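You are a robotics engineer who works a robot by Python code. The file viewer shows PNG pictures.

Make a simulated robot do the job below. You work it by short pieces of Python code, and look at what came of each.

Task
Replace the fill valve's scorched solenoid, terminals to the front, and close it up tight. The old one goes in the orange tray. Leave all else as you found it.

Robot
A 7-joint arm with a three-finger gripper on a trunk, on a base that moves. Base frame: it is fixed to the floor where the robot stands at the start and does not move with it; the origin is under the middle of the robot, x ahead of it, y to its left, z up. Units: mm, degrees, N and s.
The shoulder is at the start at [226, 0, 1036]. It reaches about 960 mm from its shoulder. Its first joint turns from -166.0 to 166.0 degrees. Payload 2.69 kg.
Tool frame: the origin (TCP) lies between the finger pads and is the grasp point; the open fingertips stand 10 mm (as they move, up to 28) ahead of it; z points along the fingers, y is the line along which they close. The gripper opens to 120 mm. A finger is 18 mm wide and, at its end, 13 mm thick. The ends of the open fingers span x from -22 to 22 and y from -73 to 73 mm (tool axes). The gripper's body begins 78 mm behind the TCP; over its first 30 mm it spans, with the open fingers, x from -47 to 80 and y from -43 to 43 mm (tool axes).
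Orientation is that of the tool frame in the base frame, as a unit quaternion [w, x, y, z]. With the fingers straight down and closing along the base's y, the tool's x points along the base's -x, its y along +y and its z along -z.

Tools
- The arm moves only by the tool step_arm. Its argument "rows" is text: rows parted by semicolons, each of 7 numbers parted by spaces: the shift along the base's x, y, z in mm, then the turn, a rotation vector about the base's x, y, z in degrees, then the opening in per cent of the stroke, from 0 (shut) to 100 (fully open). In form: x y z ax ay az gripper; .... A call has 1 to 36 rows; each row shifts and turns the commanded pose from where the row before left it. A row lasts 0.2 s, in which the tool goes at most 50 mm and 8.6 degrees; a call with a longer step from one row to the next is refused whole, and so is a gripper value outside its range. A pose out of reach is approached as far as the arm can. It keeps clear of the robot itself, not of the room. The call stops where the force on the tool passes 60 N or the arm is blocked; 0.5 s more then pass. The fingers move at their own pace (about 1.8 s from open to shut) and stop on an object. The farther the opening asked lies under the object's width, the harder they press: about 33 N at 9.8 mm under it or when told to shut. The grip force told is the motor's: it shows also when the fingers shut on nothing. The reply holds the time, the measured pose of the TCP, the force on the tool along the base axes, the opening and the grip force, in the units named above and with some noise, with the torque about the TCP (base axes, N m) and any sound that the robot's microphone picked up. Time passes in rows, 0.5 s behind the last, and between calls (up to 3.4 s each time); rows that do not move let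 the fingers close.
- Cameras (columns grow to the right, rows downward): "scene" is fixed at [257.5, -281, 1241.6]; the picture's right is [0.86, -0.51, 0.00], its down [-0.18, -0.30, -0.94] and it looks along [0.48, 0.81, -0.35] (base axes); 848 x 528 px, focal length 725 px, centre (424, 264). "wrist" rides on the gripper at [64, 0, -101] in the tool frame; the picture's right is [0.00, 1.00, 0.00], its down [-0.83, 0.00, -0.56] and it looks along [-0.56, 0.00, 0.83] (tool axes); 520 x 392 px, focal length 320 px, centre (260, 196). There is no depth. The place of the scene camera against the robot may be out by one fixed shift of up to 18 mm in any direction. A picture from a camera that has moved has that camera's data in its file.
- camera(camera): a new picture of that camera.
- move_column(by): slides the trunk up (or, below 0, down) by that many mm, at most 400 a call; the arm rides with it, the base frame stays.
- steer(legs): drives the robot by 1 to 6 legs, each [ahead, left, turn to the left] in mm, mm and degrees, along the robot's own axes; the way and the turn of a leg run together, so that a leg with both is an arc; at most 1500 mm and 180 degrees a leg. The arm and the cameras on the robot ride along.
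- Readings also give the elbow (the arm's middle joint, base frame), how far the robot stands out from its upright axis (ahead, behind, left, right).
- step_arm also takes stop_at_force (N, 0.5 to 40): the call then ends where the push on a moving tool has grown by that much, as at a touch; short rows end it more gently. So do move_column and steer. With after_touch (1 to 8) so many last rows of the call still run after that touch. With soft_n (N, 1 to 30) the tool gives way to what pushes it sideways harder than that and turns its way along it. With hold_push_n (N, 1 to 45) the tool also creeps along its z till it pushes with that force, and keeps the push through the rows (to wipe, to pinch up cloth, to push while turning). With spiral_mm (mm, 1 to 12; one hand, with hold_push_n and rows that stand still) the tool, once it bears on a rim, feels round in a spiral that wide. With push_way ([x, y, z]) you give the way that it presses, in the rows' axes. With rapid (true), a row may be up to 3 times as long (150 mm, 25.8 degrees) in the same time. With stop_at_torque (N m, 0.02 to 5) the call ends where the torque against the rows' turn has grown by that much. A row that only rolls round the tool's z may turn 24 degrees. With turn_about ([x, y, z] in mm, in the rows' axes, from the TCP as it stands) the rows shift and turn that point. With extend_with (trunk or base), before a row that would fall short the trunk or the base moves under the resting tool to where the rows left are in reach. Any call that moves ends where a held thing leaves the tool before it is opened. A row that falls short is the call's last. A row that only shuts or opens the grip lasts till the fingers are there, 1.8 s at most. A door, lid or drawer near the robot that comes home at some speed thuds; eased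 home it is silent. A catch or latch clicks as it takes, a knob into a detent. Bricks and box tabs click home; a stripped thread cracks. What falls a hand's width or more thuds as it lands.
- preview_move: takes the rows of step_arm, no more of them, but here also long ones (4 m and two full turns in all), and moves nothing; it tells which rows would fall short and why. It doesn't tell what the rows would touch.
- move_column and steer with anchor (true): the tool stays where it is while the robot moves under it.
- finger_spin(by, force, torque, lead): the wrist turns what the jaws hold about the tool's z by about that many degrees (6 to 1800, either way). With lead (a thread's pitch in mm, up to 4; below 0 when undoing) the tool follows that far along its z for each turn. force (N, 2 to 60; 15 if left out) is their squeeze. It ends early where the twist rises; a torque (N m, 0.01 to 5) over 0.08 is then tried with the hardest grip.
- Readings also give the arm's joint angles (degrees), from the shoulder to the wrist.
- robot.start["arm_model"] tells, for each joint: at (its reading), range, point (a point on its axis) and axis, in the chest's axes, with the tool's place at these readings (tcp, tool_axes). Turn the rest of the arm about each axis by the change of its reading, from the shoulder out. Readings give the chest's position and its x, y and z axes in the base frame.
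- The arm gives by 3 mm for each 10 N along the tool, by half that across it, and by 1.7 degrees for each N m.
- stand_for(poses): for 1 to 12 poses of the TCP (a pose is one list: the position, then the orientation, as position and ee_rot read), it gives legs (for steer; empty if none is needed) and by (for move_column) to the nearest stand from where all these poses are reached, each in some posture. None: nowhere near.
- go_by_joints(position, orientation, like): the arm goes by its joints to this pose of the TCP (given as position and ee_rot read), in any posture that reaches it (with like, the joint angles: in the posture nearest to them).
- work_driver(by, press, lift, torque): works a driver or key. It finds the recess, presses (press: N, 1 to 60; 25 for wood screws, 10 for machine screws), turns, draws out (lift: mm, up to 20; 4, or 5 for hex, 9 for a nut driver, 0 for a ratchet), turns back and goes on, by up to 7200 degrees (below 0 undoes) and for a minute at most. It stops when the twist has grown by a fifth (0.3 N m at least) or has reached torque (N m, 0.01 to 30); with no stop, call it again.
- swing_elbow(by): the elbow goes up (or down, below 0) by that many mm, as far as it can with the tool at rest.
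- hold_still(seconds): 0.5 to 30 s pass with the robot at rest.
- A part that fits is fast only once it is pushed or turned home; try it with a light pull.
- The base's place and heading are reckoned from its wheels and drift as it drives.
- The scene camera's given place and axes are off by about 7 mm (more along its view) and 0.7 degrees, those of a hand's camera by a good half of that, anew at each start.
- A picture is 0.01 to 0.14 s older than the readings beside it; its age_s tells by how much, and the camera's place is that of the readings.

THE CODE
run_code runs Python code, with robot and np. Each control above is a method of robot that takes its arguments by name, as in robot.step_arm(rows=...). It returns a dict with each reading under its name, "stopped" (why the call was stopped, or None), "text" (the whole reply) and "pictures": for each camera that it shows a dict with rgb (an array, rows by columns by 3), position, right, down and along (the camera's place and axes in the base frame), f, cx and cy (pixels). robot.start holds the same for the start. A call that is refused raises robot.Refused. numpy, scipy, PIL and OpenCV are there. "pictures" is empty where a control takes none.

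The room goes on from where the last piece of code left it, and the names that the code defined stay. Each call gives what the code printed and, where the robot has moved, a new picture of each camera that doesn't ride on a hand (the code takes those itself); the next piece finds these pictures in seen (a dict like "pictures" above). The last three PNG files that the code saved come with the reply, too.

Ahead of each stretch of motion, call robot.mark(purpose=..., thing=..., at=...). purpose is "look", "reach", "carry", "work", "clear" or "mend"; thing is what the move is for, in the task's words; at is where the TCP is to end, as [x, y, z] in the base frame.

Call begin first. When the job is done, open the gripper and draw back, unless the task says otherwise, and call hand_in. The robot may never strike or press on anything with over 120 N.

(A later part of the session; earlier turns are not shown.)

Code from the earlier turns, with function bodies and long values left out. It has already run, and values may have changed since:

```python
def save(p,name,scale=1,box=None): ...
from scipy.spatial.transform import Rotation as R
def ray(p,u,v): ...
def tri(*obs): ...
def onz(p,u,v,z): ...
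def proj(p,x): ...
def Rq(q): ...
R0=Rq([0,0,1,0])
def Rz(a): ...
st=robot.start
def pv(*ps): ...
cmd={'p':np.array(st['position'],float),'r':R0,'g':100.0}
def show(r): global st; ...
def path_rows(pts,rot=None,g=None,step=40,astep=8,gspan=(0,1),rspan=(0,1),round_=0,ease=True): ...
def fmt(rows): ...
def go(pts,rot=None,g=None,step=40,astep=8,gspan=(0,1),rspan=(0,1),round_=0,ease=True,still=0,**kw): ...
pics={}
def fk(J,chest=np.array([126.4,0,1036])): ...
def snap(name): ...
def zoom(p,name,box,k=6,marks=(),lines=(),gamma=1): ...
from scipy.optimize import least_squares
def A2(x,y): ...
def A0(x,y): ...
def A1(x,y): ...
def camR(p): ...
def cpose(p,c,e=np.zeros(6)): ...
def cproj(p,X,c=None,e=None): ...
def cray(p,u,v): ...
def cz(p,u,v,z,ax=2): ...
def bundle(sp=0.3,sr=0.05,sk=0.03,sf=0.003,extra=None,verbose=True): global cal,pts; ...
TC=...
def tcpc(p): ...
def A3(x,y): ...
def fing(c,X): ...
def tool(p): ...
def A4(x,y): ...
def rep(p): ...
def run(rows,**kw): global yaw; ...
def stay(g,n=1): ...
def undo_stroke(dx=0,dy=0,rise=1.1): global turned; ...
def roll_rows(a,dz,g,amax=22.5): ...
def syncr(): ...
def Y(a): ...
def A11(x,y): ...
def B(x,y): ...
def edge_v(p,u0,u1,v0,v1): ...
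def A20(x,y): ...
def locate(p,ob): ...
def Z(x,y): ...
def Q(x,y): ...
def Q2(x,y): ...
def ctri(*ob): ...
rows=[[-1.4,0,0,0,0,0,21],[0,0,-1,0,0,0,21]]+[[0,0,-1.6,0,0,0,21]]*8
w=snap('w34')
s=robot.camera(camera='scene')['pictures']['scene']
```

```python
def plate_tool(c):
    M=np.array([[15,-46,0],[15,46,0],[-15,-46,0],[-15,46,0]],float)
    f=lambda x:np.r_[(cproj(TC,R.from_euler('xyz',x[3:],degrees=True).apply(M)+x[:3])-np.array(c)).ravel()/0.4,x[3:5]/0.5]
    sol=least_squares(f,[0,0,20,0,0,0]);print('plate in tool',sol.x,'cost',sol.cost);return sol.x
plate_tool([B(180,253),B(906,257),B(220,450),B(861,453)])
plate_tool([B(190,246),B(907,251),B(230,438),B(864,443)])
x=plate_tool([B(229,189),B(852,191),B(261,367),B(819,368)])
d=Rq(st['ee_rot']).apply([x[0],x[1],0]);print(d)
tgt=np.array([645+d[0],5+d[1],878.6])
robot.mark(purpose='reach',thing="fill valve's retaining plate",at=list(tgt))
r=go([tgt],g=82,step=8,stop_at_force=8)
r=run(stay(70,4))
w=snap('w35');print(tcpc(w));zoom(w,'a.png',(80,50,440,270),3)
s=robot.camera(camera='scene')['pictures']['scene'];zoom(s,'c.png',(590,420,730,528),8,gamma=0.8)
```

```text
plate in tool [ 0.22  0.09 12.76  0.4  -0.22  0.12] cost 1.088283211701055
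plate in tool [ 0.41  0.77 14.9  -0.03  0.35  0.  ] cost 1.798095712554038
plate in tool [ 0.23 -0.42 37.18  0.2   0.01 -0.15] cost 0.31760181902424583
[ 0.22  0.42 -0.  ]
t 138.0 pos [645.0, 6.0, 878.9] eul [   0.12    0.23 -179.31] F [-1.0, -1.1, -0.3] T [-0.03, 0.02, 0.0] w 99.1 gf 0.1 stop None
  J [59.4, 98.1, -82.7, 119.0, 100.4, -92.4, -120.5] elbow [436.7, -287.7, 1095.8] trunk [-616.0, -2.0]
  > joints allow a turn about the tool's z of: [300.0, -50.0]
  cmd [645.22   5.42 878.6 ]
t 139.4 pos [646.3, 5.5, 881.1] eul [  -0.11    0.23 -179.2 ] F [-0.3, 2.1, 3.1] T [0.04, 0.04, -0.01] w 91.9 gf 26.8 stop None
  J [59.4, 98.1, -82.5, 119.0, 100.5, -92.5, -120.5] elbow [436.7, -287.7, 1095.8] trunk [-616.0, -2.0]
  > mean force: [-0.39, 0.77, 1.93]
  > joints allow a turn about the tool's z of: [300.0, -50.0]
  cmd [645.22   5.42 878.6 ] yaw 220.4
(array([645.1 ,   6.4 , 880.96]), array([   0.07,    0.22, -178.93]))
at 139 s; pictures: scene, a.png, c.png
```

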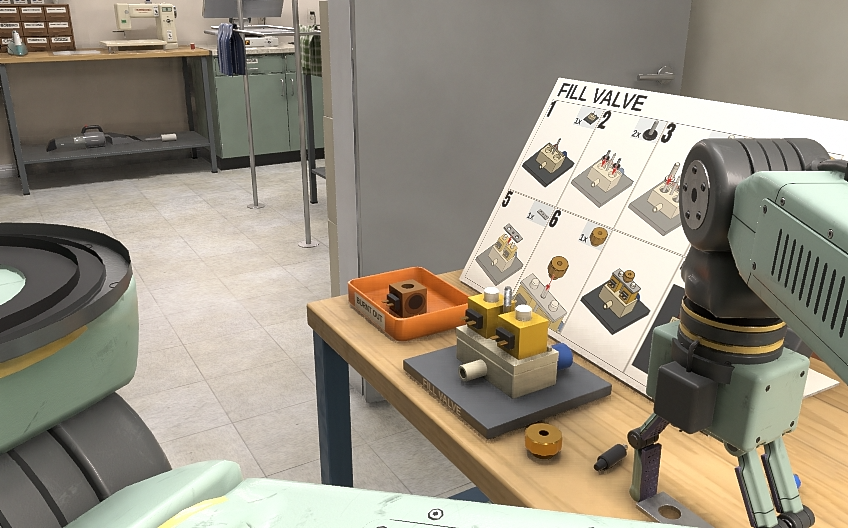

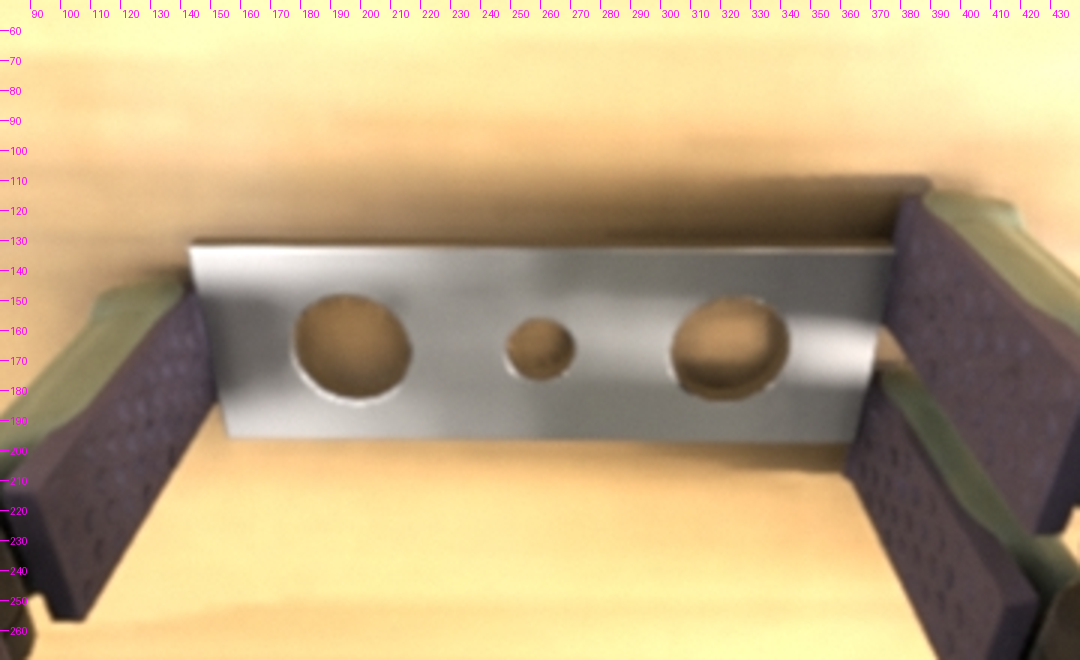

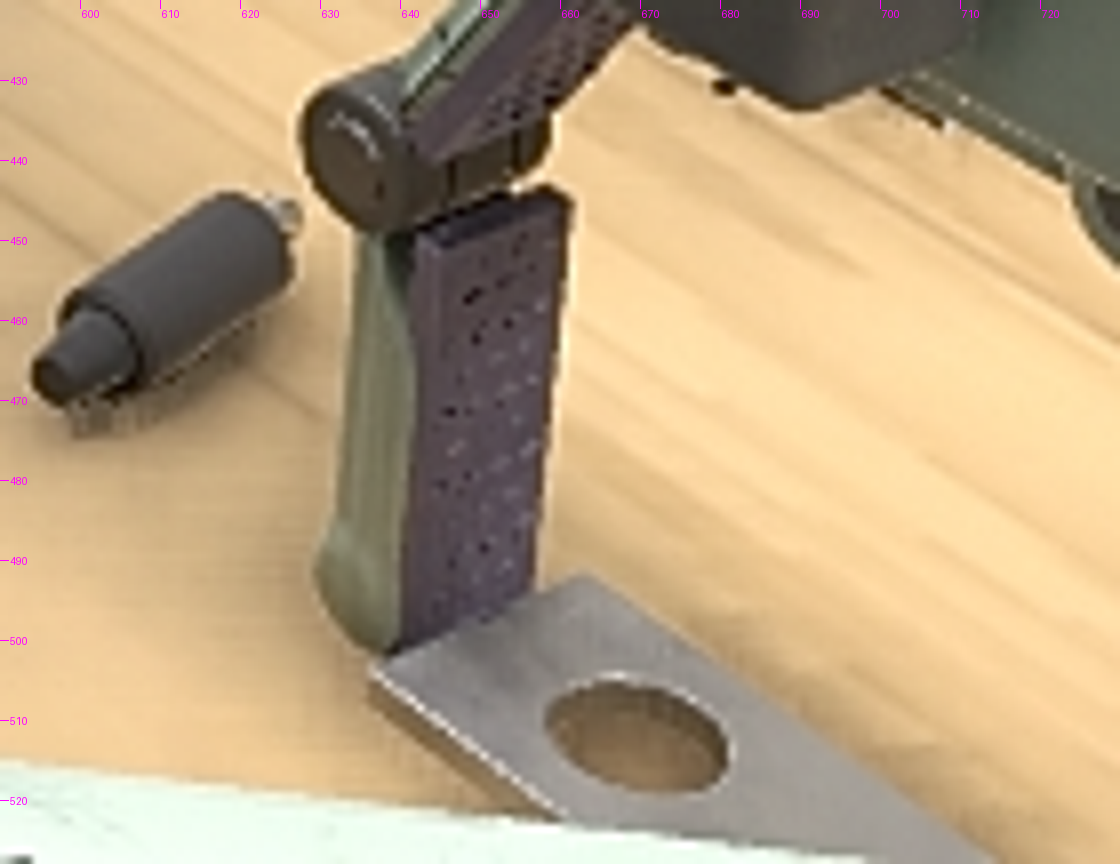

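```python
robot.mark(purpose='carry',thing="fill valve's retaining plate",at=[654.3,257.3,962])
p=cmd['p'].copy()
r=go([p+[0,0,18]],step=9)
w=snap('w36')
a=pics['w35']['rgb'][120:210,150:370].astype(float);b=w['rgb'][120:210,150:370].astype(float)
ma=(a[...,0]-a[...,2])<25;mb=(b[...,0]-b[...,2])<25;iou=(ma&mb).sum()/(ma|mb).sum();print('iou',iou)
if iou>0.88 and r['width']>90:
    syncr()
    r=go([[p[0],p[1],950],[650,130,1004],[654.3,257.3,1004],[654.3,257.3,989]],R.from_euler('xyz',[0.1,0.2,181.1],degrees=True)*R0,round_=45,step=28)
    w=snap('w37')
print(tcpc(w));zoom(w,'a.png',(120,40,400,230),4,marks=[cproj(w,x) for x in pts.values()]);zoom(pics['w14'],'b.png',(120,40,400,230),4)
```

```text
t 140.4 pos [644.1, 4.7, 898.4] eul [   0.23    0.23 -179.08] F [-0.3, -0.4, 0.0] T [0.04, -0.02, 0.0] w 91.9 gf 25.2 stop None
  J [59.5, 99.0, -80.4, 118.4, 102.3, -94.1, -120.7] elbow [436.3, -287.8, 1102.7] trunk [-616.0, -2.0]
  > joints allow a turn about the tool's z of: [300.0, -50.0]
  cmd [645.22   5.42 896.6 ]
iou 0.9209723869219041
t 143.7 pos [653.5, 258.3, 989.5] eul [  -0.11    0.34 -179.08] F [0.0, -0.1, -1.7] T [0.01, 0.04, 0.03] w 91.9 gf 26.2 stop None
  J [20.8, 111.4, -81.1, 96.6, 112.1, -95.7, -102.3] elbow [547.6, -87.7, 1174.7] trunk [-616.0, -2.0]
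  > joints allow a turn about the tool's z of: [280.0, -70.0]
  cmd [654.3 257.3 989. ]
(array([652.69, 257.13, 990.14]), array([  -0.02,    0.33, -178.91]))
at 144 s; pictures: scene, a.png, b.png
```

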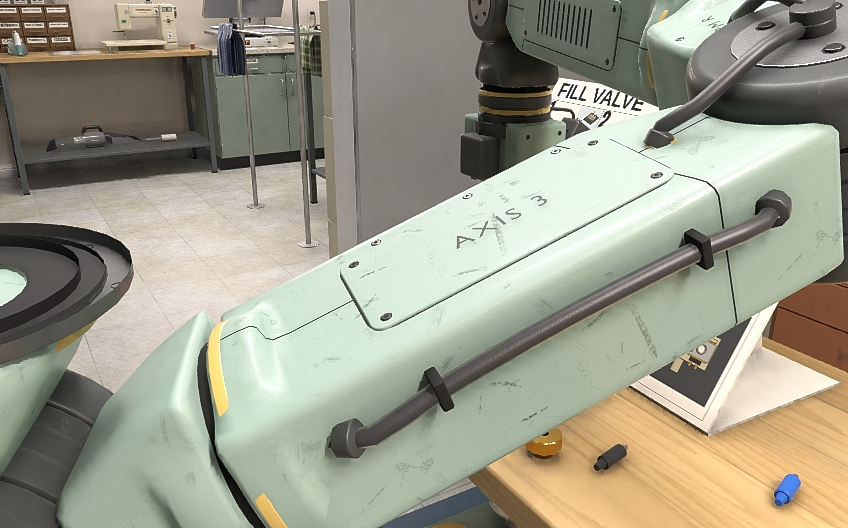

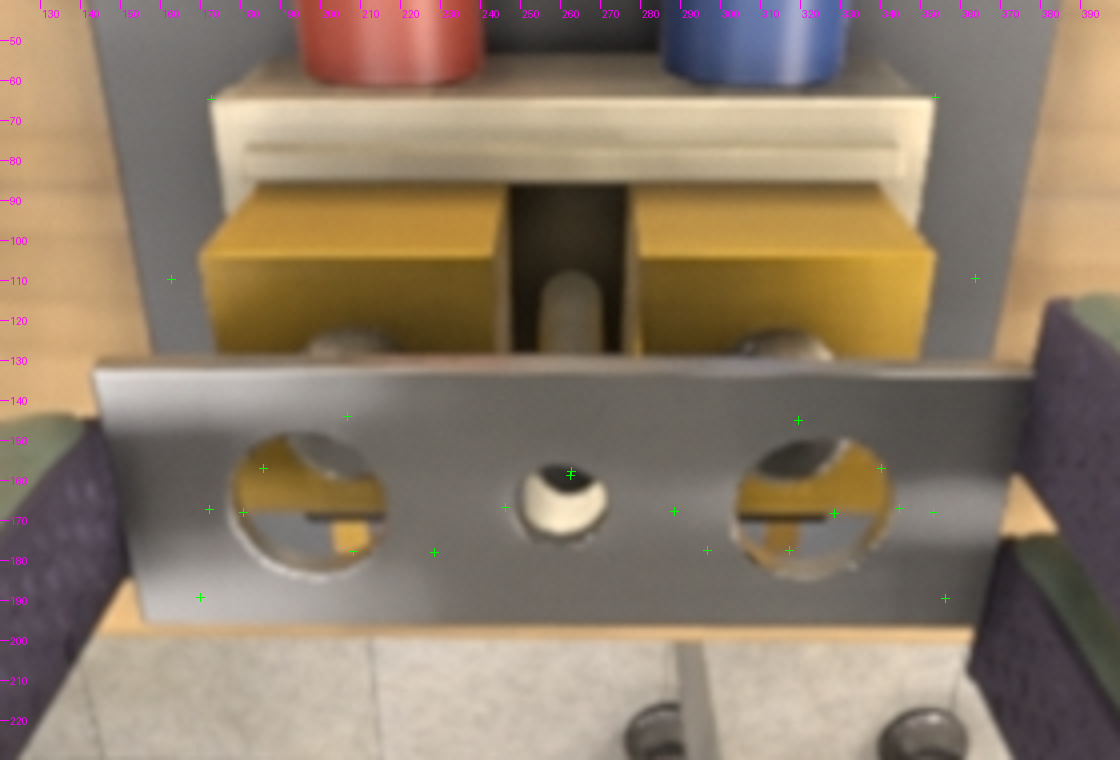

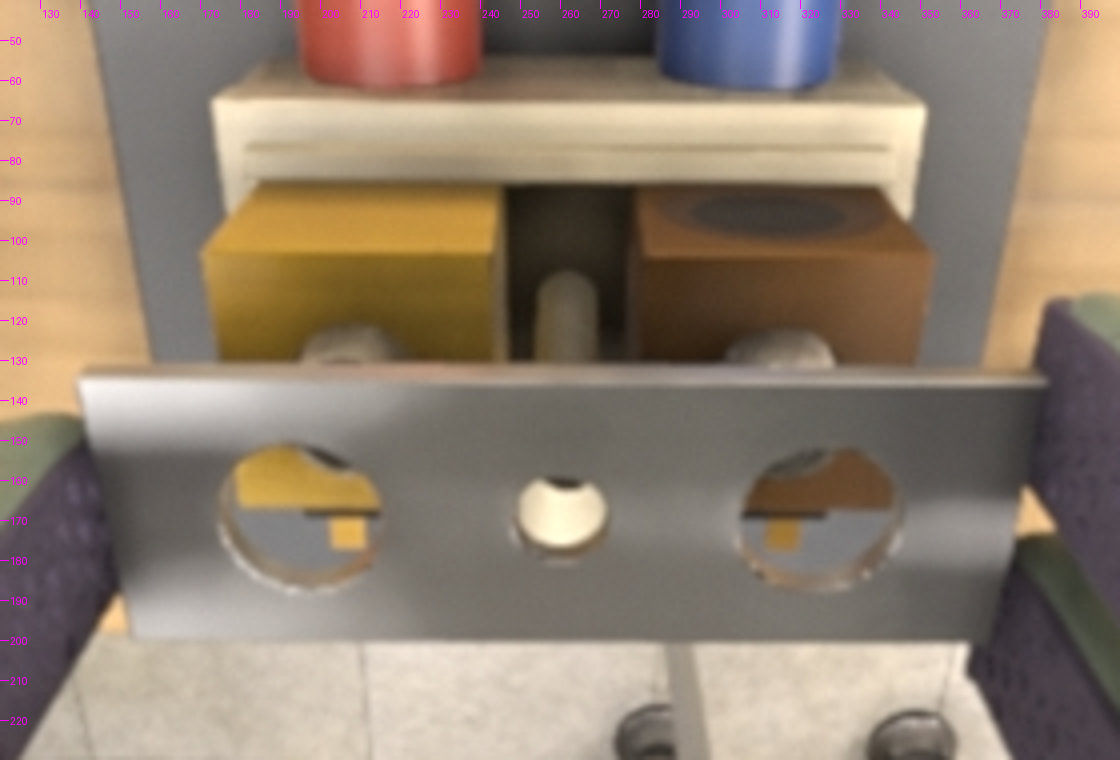

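```python
def D(x,y): return (120+x/4,40+y/4)
locate(w,dict(bodyBL=D(211,100),bodyBR=D(936,99),t4=D(351,554),t1=D(782,553)))
locate(pics['w14'],dict(bodyBL=D(212,100),bodyBR=D(928,105),t4=D(349,548),t1=D(783,551)))
for k,c in(('w37',[D(94,369),D(1034,376),D(144,622),D(979,626)]),('w14',[D(79,378),D(1048,384),D(131,639),D(988,643)])):
    x=plate_tool(c);o,Rt=tool(pics[k]);Rp=R.from_euler('xyz',x[3:],degrees=True)
    print(k,[o+Rt@(x[:3]+Rp.apply([0,y,0])) for y in(-26,0,26)])
print(pts['tubeL'],pts['stud'],pts['tubeR'])
print(cz(TC,*D(560,505),16.3),cz(TC,*D(560,520),12.8))
```

```text
tool [652.9  256.77 990.06] [  -0.05    0.32 -178.83] fk [ 0.9   1.08 -3.18] read [ 0.6   1.53 -0.56] cmd [ 1.4   0.53 -1.06]
tool [653.44 256.75 991.85] [   0.11    0.35 -178.43] fk [ 1.12  0.8  -2.87] read [1.06 0.75 1.05] cmd [ 0.86  0.55 -1.85]
plate in tool [-0.43  0.08 16.73  0.33  0.36  0.14] cost 4.176829298421588
w37 [array([652.09, 282.69, 973.5 ]), array([652.56, 256.7 , 973.33]), array([653.03, 230.7 , 973.15])]
plate in tool [ 0.28  0.04 12.63  0.5   0.02  0.21] cost 2.3463825793528614
w14 [array([653.18, 282.68, 979.4 ]), array([653.8 , 256.69, 979.22]), array([654.42, 230.7 , 979.04])]
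[652.66 282.44 953.04] [653.01 256.17 966.65] [653.92 229.82 953.86]
[-0.08 -0.19 16.3 ] [ 0.09 -0.16 12.8 ]
at 144 s; pictures: none, as the robot has not moved
```

```python
robot.mark(purpose='carry',thing="fill valve's retaining plate",at=[654.6,256.8,962.5])
rows=[[0.3,-0.5,-1,0,0,0.3,70]]+[[0,0,-2,0,0,0,70]]*3+[[0,0,-3,0,0,0,70]]*2+[[0,0,-2,0,0,0,70]]*6+[[0,0,-1.3,0,0,0,70]]
r=run(rows+stay(70,3),stop_at_force=4)
w=snap('w38');print(tcpc(w));zoom(w,'a.png',(120,40,400,230),4,marks=[cproj(w,x) for x in pts.values()])
```

```text
t 147.1 pos [655.2, 257.7, 964.4] eul [  -0.11    0.23 -178.63] F [0.6, 0.0, -0.9] T [0.0, 0.0, 0.01] w 91.9 gf 25.6 stop None
  J [21.1, 109.9, -83.2, 98.3, 110.4, -93.4, -102.3] elbow [554.7, -88.3, 1163.9] trunk [-616.0, -2.0]
  > mean force: [-0.24, 0.0, -0.65]
  > joints allow a turn about the tool's z of: [280.0, -70.0]
  cmd [654.6 256.8 962.7] yaw 220.70000000000002
(array([653.56, 256.86, 964.16]), array([  -0.17,    0.31, -178.43]))
at 147 s; pictures: scene, a.png
```

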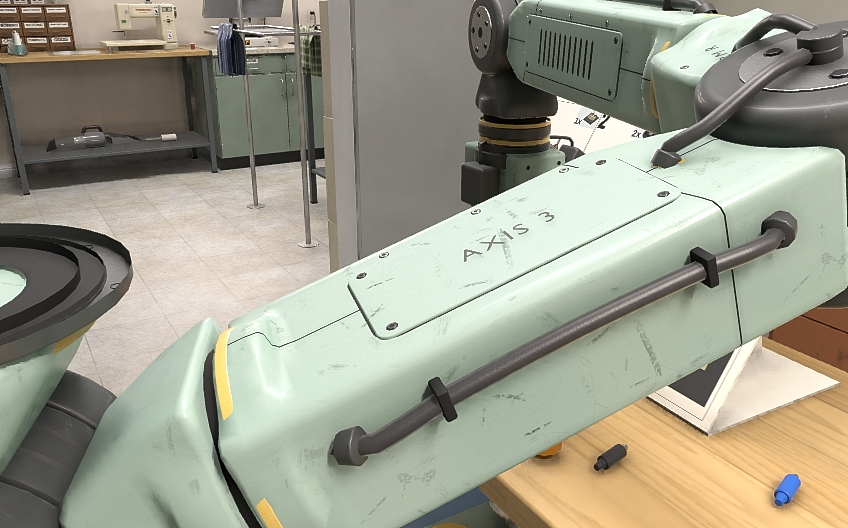

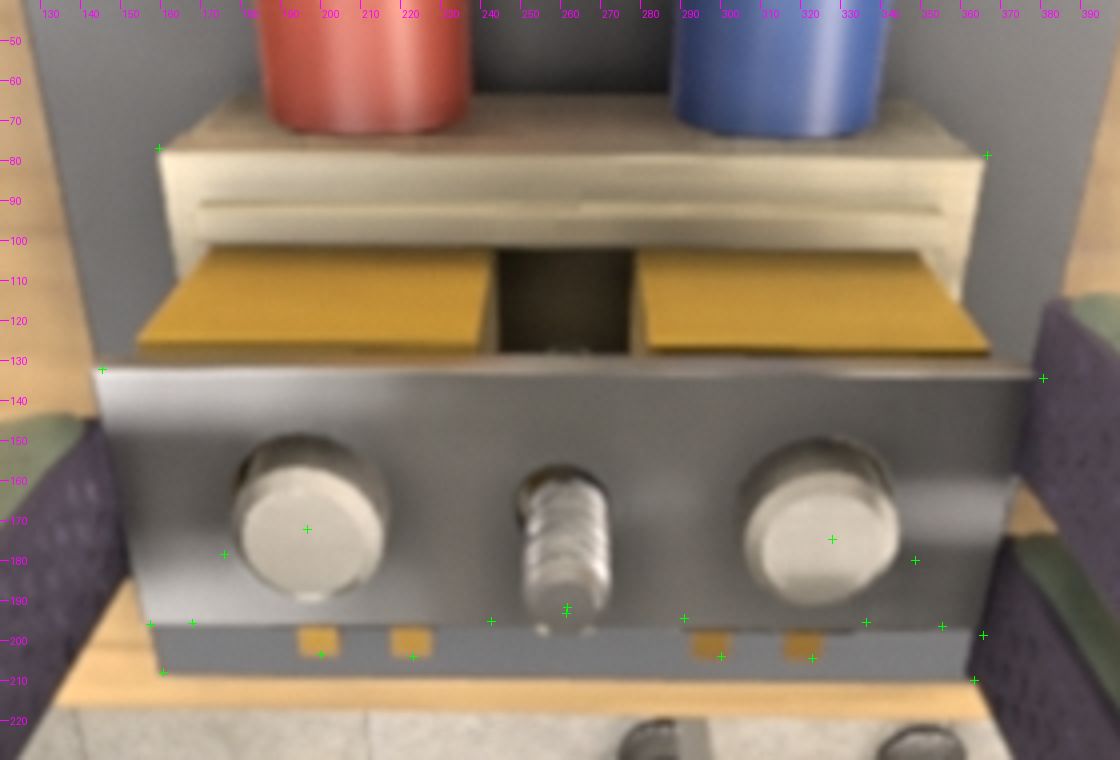

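```python
robot.mark(purpose='clear',thing="fill valve's retaining plate",at=[654.6,256.6,1005])
r=run([[0,-0.2,-0.4,0,0,0,70]]+stay(85,1))
w=snap('w39');zoom(w,'b.png',(120,40,400,230),4)
syncr()
robot.mark(purpose='reach',thing="fill valve's nut",at=[612,143,896])
r=go([[654.6,256.6,1015],[612,143,1015],[612,143,922]],R.from_euler('xyz',[0,0.1,181],degrees=True)*R0,g=38,gspan=(0.25,1),round_=35,step=28)
w=snap('w40');print(tcpc(w));zoom(w,'a.png',(170,60,360,210),6)
```

```text
t 147.8 pos [655.2, 257.7, 964.4] eul [  -0.11    0.23 -178.63] F [-0.2, -0.1, 0.2] T [0.0, -0.01, 0.0] w 101.5 gf 0.1 stop None
  J [21.1, 109.9, -83.2, 98.3, 110.4, -93.4, -102.3] elbow [554.7, -88.3, 1163.9] trunk [-616.0, -2.0]
  > joints allow a turn about the tool's z of: [280.0, -70.0]
  cmd [654.6 256.6 962.3] yaw 220.70000000000002
t 150.4 pos [612.7, 142.6, 922.4] eul [   0.      0.   -179.08] F [-1.2, -0.4, 0.3] T [-0.01, 0.0, -0.01] w 45.9 gf 0.0 stop None
  J [41.6, 105.6, -80.2, 118.4, 108.3, -91.0, -102.6] elbow [511.6, -203.6, 1143.4] trunk [-616.0, -2.0]
  > joints allow a turn about the tool's z of: [280.0, -70.0]
  cmd [612. 143. 922.]
(array([611.84, 141.52, 923.39]), array([  -0.01,    0.01, -178.85]))
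at 150 s; pictures: scene, b.png, a.png
```

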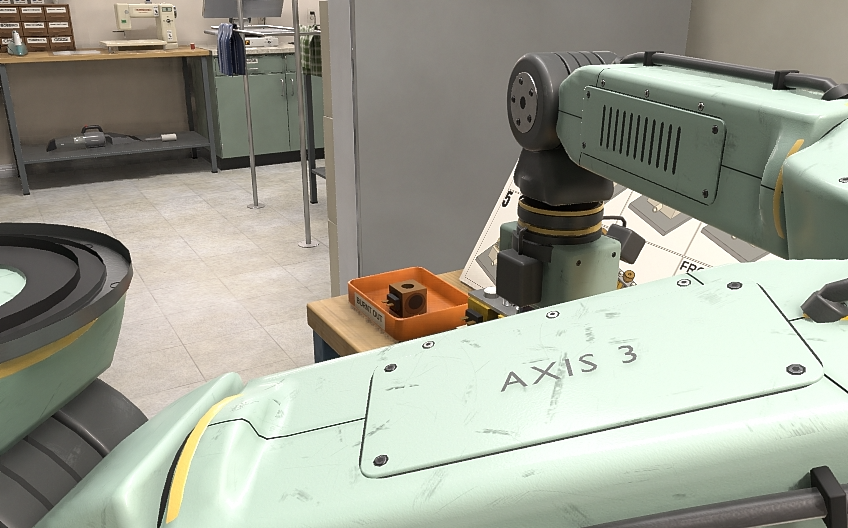

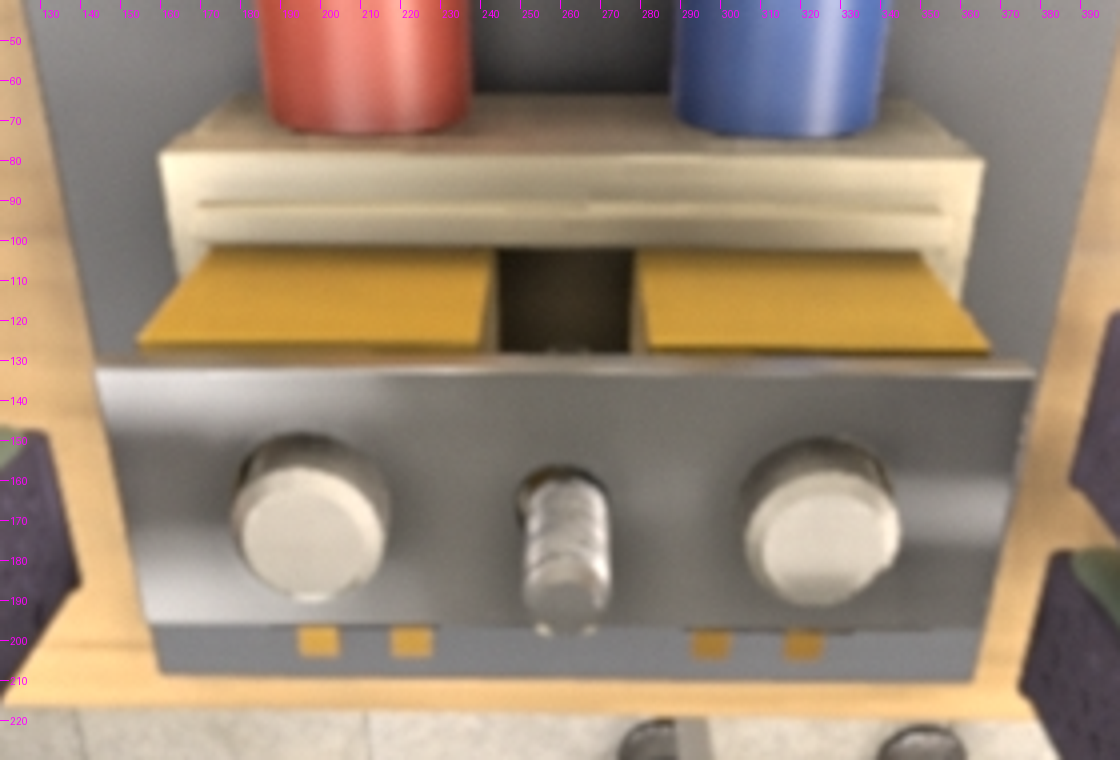

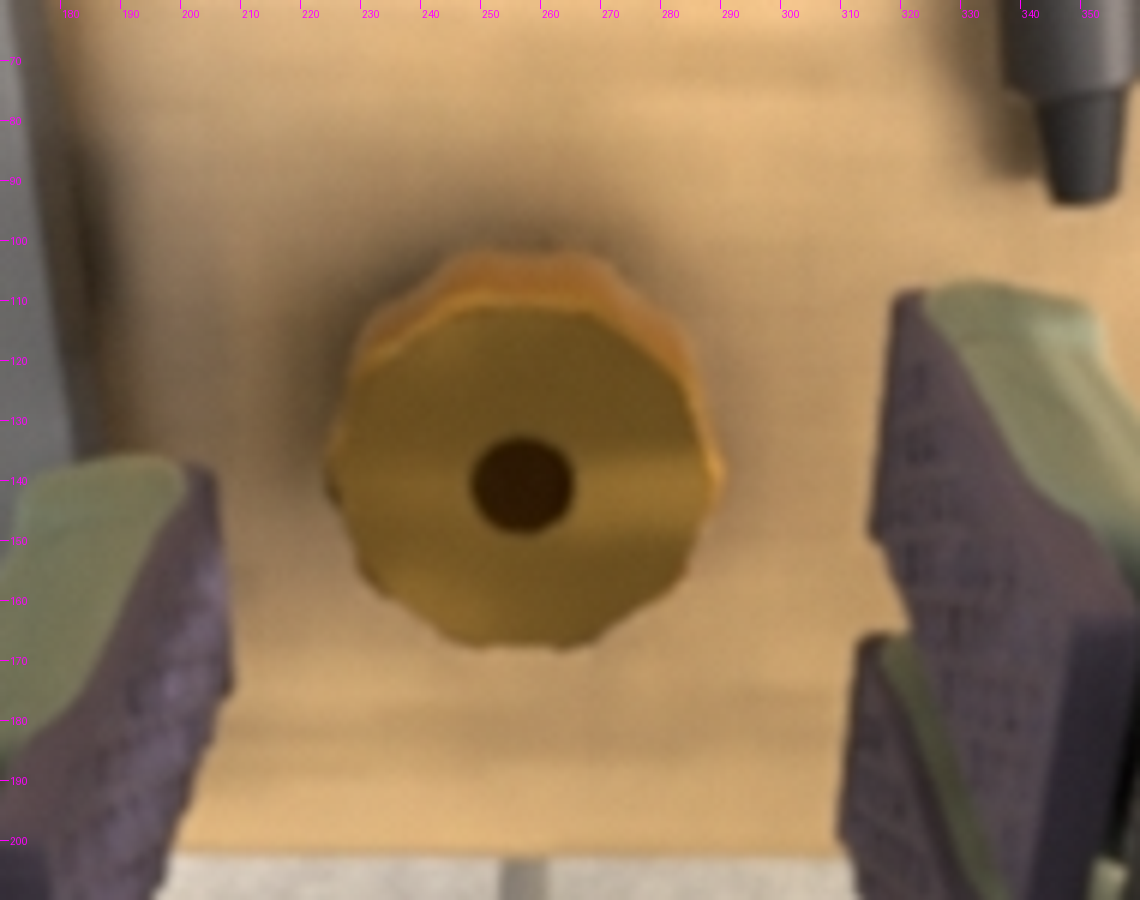

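```python
def E(x,y): return (170+x/6,60+y/6)
def nut_tool(c,l,r_):
    zs=np.linspace(5,60,551);d=np.array([np.linalg.norm(cz(TC,*l,z)-cz(TC,*r_,z)) for z in zs]);z=zs[np.abs(d-31.15).argmin()]
    return cz(TC,*c,z)
n=nut_tool(E(523,485),E(323,477),E(727,478));print(n,cz(TC,*E(523,485),40.8))
print('w8',nut_tool(A3(527,545),A3(379,535),A3(680,535)))
n=cz(TC,*E(523,485),40.8)
d=Rq(st['ee_rot']).apply([n[0],n[1],0]);tgt=cmd['p']+[d[0],d[1],-(40.8-16.5)];print(tgt)
robot.mark(purpose='reach',thing="fill valve's nut",at=list(tgt))
r=go([tgt+[0,0,10],tgt],step=9,stop_at_force=6)
r=run(stay(20,3))
w=snap('w41');zoom(w,'b.png',(170,60,360,210),6)
assert 29<r['width']<32
syncr()
robot.mark(purpose='carry',thing="fill valve's nut",at=[654.6,256.6,992])
r=go([[tgt[0],tgt[1],1024],[654.6,256.6,1024],[654.6,256.6,1008]],Y(222),rspan=(0.2,0.85),round_=40,step=30)
w=snap('w42');print(tcpc(w));zoom(w,'a.png',(130,10,390,230),4,marks=[cproj(w,x) for x in pts.values()])
```

```text
[ 2.22 -1.71 36.8 ] [ 0.45 -1.78 40.8 ]
w8 [-0.34  0.53 16.8 ]
[612.42 144.79 897.7 ]
t 151.8 pos [612.3, 144.8, 899.4] eul [   0.      0.   -179.08] F [-0.2, 0.5, 0.2] T [0.04, -0.03, 0.02] w 45.9 gf 0.0 stop None
  J [41.0, 103.7, -82.6, 119.4, 105.5, -89.5, -101.6] elbow [512.8, -202.7, 1127.2] trunk [-616.0, -2.0]
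  > joints allow a turn about the tool's z of: [280.0, -70.0]
  cmd [612.42 144.79 897.7 ]
t 152.9 pos [612.3, 144.9, 899.4] eul [  -0.11    0.   -179.08] F [-0.8, -0.7, -0.2] T [0.01, 0.01, 0.0] w 30.8 gf 20.6 stop None
  J [41.0, 103.6, -82.6, 119.4, 105.5, -89.5, -101.6] elbow [512.8, -202.7, 1127.2] trunk [-616.0, -2.0]
  > mean force: [0.16, -0.04, -0.02]
  > joints allow a turn about the tool's z of: [280.0, -70.0]
  cmd [612.42 144.79 897.7 ] yaw 220.70000000000002
t 155.4 pos [656.3, 257.4, 1008.2] eul [  -0.07    0.15 -138.06] F [0.1, 1.0, -1.9] T [0.0, 0.0, 0.03] w 30.8 gf 21.2 stop None
  J [19.5, 107.8, -75.7, 94.7, 109.3, -101.9, -142.5] elbow [556.0, -81.8, 1156.4] trunk [-616.0, -2.0]
  > joints allow a turn about the tool's z of: [320.0, -30.0]
  cmd [ 654.6  256.6 1008. ]
(array([ 654.43,  257.51, 1008.36]), array([  -0.04,    0.21, -137.8 ]))
at 155 s; pictures: scene, b.png, a.png
```

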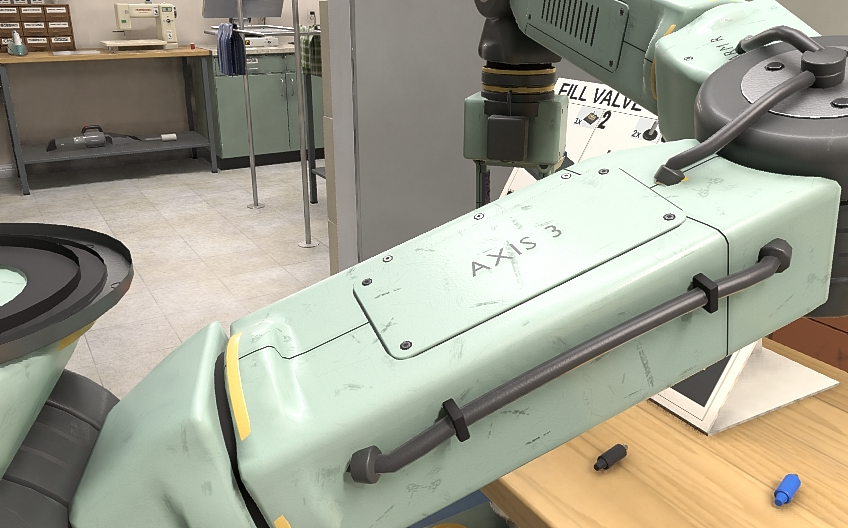

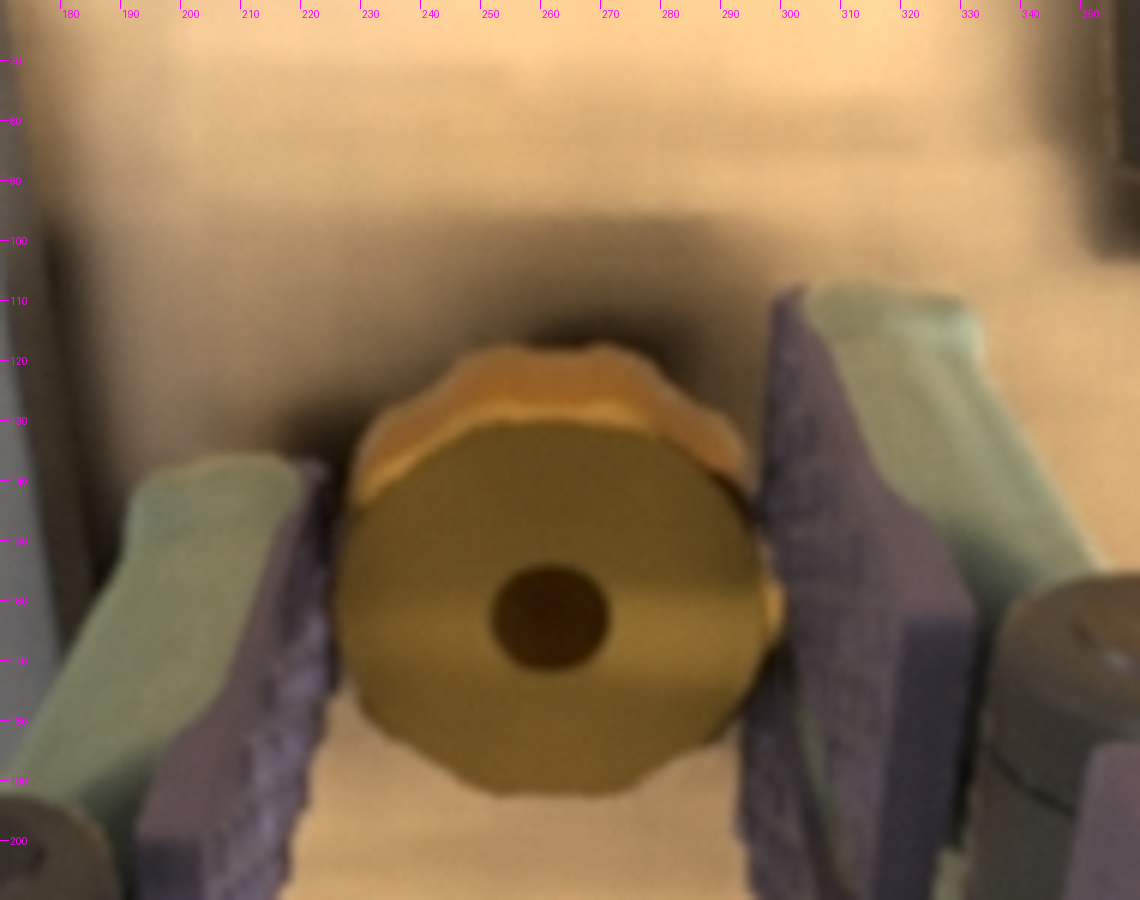

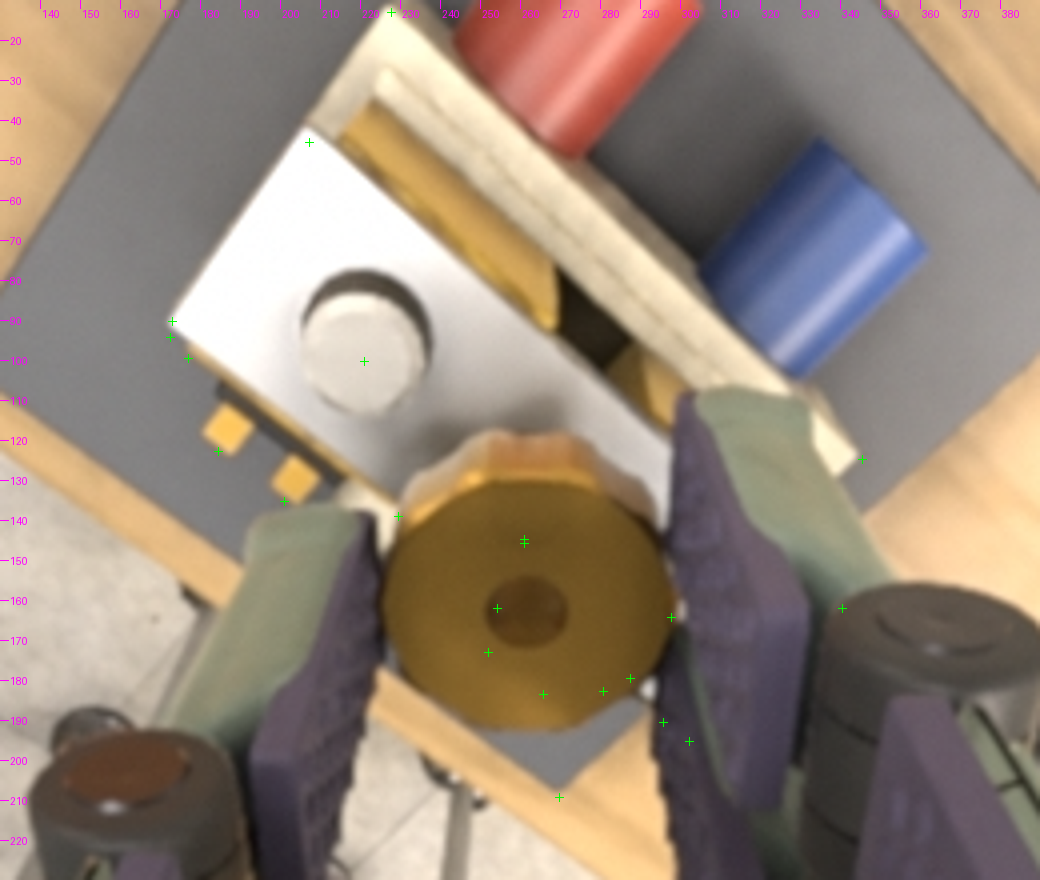

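```python
locate(w,dict(bodyBR=A20(859,456),t4=A20(215,444),t3=A20(282,494),baseFR=A20(559,791),tubeL=A20(363,353),bodyBL=A20(386,4)))
locate(pics['w8'],dict(bodyBR=A3(861,341),t4=A3(232,347),t3=A3(298,396),baseFR=A3(577,684),tubeL=A3(370,254)))
for k,n in(('w42',cz(TC,*E(551,618),17.0)),('w8',cz(TC,*A3(527,545),16.3))):
    o,Rt=tool(pics[k]);print(k,n,o+Rt@(n+[0,0,20]))
print(nut_tool(E(551,618),E(330,608),E(784,608)))
print(pts['stud'])
```

```text
tool [ 654.12  256.63 1008.92] [  -0.03    0.16 -137.78] fk [ 0.92  0.47 -3.13] read [ 2.18  0.77 -0.72] cmd [ 0.48 -0.03 -0.92]
tool [ 653.89  256.57 1016.52] [  -0.5    -0.39 -139.5 ] fk [ 1.59  0.04 -2.54] read [ 0.81  0.63 -1.02] cmd [ 0.71 -0.37 -0.52]
w42 [ 1.07  0.55 17.  ] [655.35 257.03 971.93]
w8 [-0.07  0.53 16.3 ] [653.78 256.21 980.22]
[ 1.23  0.56 16.7 ]
[653.01 256.17 966.65]
at 155 s; pictures: none, as the robot has not moved
```

```python
yaw=222
rows=[[-2.1,-0.8,-1,0,0,0,20],[0,0,-1.5,0,0,0,20]]+[[0,0,-2,0,0,0,20]]*10
r=run(rows+stay(20,2),stop_at_force=4)
w=snap('w43');print(tcpc(w));zoom(w,'a.png',(130,10,390,230),4,marks=[cproj(w,x) for x in pts.values()])
```

```text
t 158.2 pos [653.3, 255.7, 992.4] eul [  -0.07    0.15 -138.06] F [1.9, 2.0, -1.1] T [0.08, -0.03, 0.04] w 30.8 gf 21.4 stop stopped in row 11: the force on the tool changed by as much as was asked; the commanded pose now lies on the row's line, as far along as the tool got
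  J [20.0, 106.2, -76.3, 96.6, 107.9, -101.0, -141.6] elbow [557.2, -85.5, 1149.6] trunk [-616.0, -2.0]
  > joints allow a turn about the tool's z of: [320.0, -30.0]
  > stopped in row 11: the force on the tool changed by as much as was asked; the commanded pose now lies on the row's line, as far along as the tool got
  cmd [653.3 255.7 992.4] yaw 222.0
(array([651.33, 255.24, 991.64]), array([  -0.03,    0.14, -137.82]))
at 158 s; pictures: scene, a.png
```

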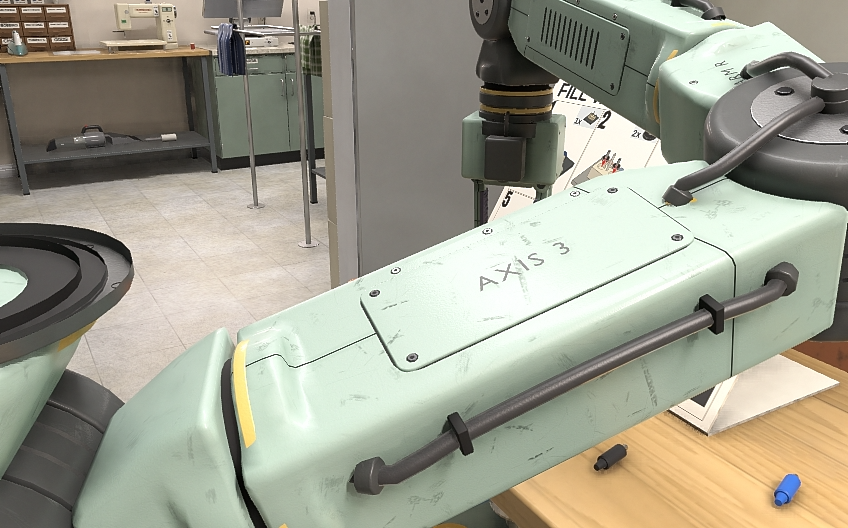

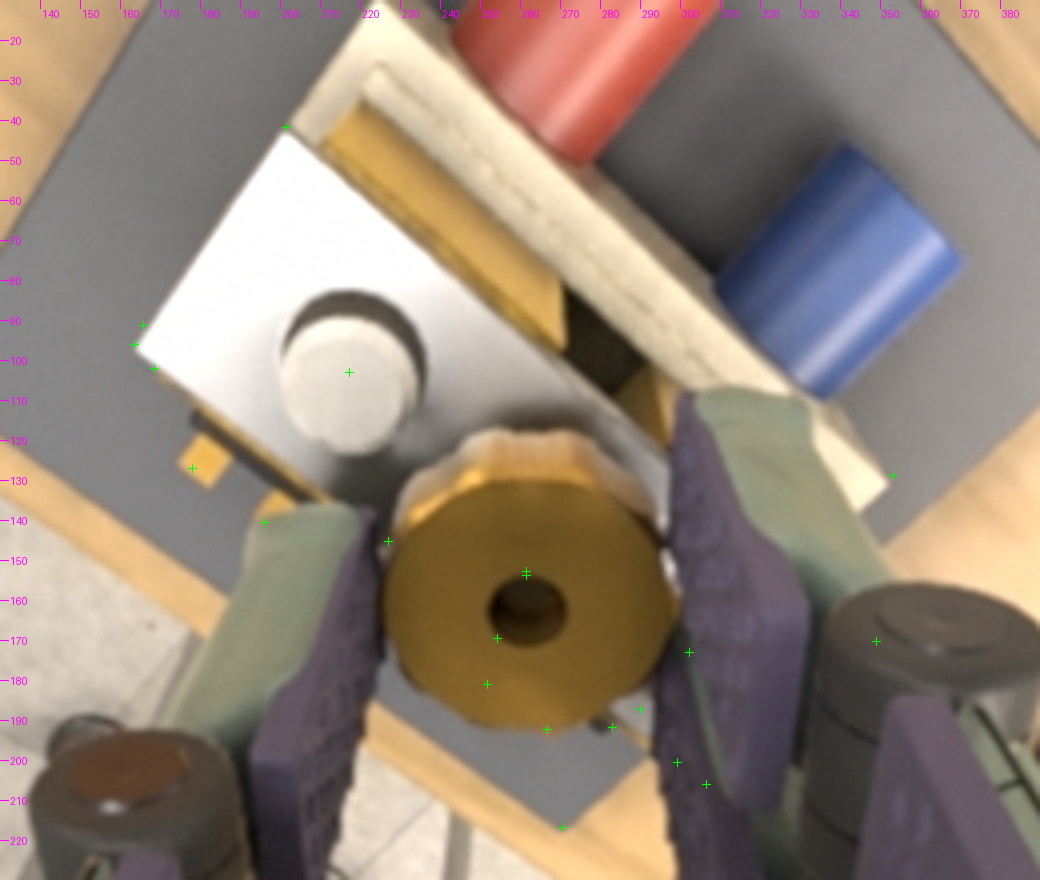

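```python
cmd['p']=np.array([652.5,255.8,990.7])
robot.mark(purpose='work',thing="fill valve's nut",at=[654.2,256.3,983.5])
rows=[[0.3,0.3,-2.0,0,0,0,20]]+roll_rows(-288,-1.1,20)+stay(20,3)
r=run(rows,turn_about=[1.15,0.35,0],stop_at_torque=0.35)
w=snap('w44');print(tcpc(w));zoom(w,'a.png',(130,10,390,230),4,marks=[cproj(w,x) for x in pts.values()])
```

```text
t 161.8 pos [655.2, 254.9, 991.2] eul [  0.16  -0.03 -66.01] F [-0.3, 0.7, 1.8] T [0.01, 0.0, -0.01] w 30.8 gf 21.1 stop None
  J [21.2, 112.7, -82.1, 96.4, 113.4, -94.7, 143.7] elbow [547.8, -85.5, 1182.6] trunk [-616.0, -2.0]
  > mean force: [1.36, -0.07, 0.16]
  > joints allow a turn about the tool's z of: [30.0, -320.0]
  cmd [652.8 256.1 987.6] yaw -66.0
(array([652.09, 255.88, 990.8 ]), array([  0.08,  -0.09, -65.74]))
at 162 s; pictures: scene, a.png
```

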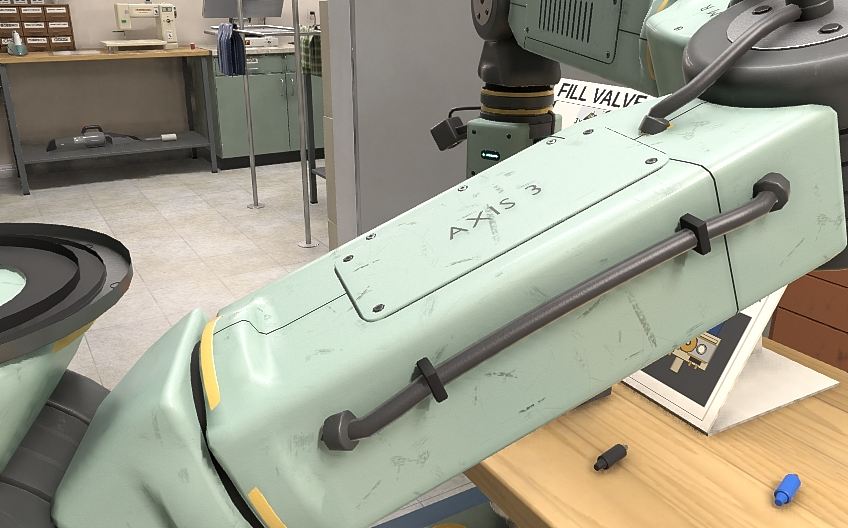

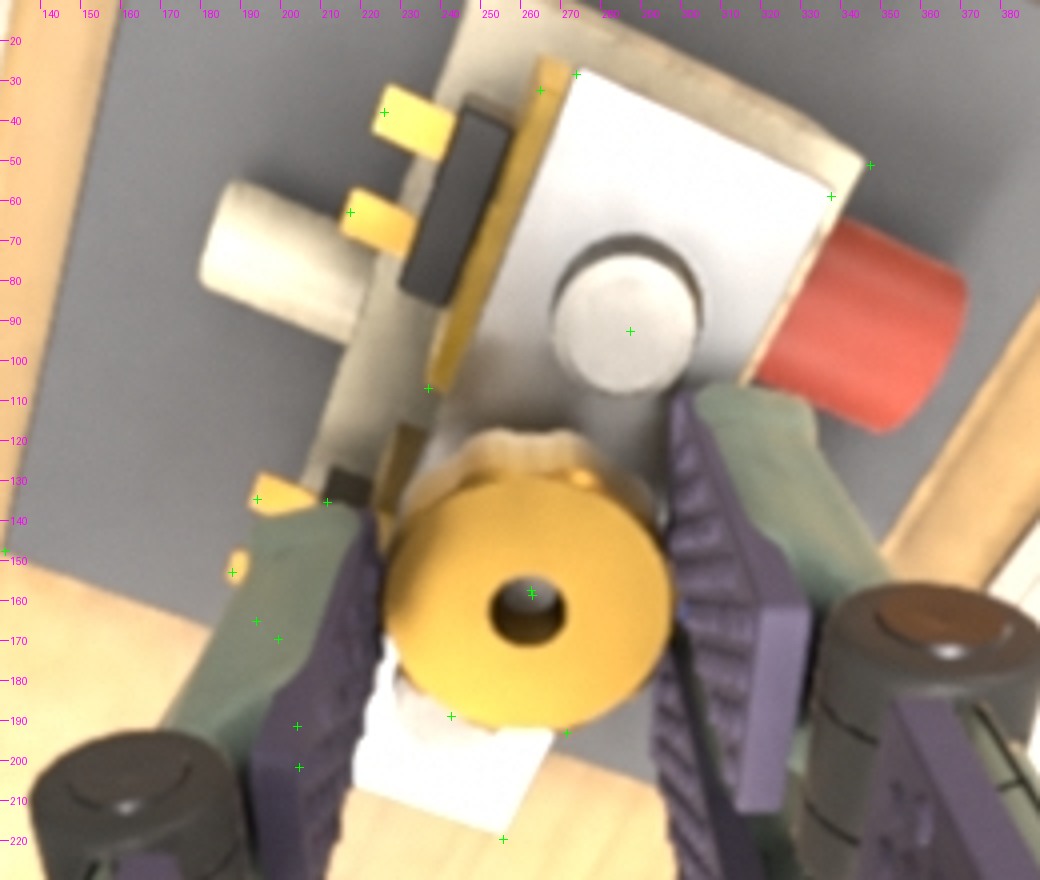

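```python
cmd['p']=cmd['p']+[1.13,-0.85,0]
done=288
def do_stroke(d=(0,0,0),lead=1.15,amax=22.5,g=20,tq=0.3):
    global done
    rows=stay(33,1)+[[*d,0,0,0,33]]+roll_rows(288,0,33)+stay(g,2)
    rows2=roll_rows(-288,-lead,g,amax)+stay(g,3)
    done+=288
    if len(rows+rows2)<=36: return run(rows+rows2,stop_at_torque=tq)
    run(rows);return run(rows2,stop_at_torque=tq)
for i in range(3):
    r=do_stroke(d=(0.2,1.1,-0.3) if i==0 else (0,0,0))
    w=snap('t%d'%i);print(tcpc(w))
    if r['stopped'] or abs(r['mean force'][2])>6: break
zoom(w,'a.png',(130,10,390,230),4,marks=[cproj(w,x) for x in pts.values()])
```

```text
t 170.0 pos [653.4, 256.3, 988.4] eul [  0.28  -0.23 -66.17] F [1.4, -4.0, -0.4] T [-0.13, 0.05, 0.03] w 30.8 gf 19.5 stop None
  J [20.9, 111.3, -81.1, 96.6, 112.1, -95.8, 144.7] elbow [551.5, -85.1, 1175.4] trunk [-616.0, -2.0]
  > mean force: [0.93, -3.3, 0.46]
  > joints allow a turn about the tool's z of: [30.0, -320.0]
  cmd [654.13 256.35 986.15] yaw -66.0
(array([653.17, 257.27, 990.26]), array([  0.11,  -0.14, -66.04]))
t 178.2 pos [653.3, 256.5, 988.1] eul [  0.1    0.06 -66.17] F [-0.4, 0.3, -0.2] T [0.01, -0.03, -0.04] w 30.8 gf 19.0 stop None
  J [21.2, 112.6, -82.2, 96.5, 113.4, -94.5, 143.9] elbow [546.0, -85.2, 1179.4] trunk [-616.0, -2.0]
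  > mean force: [-0.54, 0.64, -0.09]
  > joints allow a turn about the tool's z of: [30.0, -320.0]
  cmd [654.13 256.35 985.  ] yaw -66.0
(array([652.67, 256.81, 988.6 ]), array([  0.08,   0.09, -65.82]))
t 186.6 pos [654.3, 255.7, 987.2] eul [  0.13   0.22 -65.92] F [-0.1, -0.9, -0.3] T [-0.01, -0.01, -0.06] w 30.8 gf 19.4 stop None
  J [21.1, 111.0, -81.1, 96.7, 112.1, -95.6, 144.4] elbow [551.4, -89.5, 1173.9] trunk [-616.0, -2.0]
  > mean force: [-0.11, -0.51, 0.34]
  > joints allow a turn about the tool's z of: [30.0, -320.0]
  cmd [654.13 256.35 983.85] yaw -66.0
(array([652.03, 256.13, 986.52]), array([  0.12,   0.17, -65.68]))
at 187 s; pictures: scene, a.png
```

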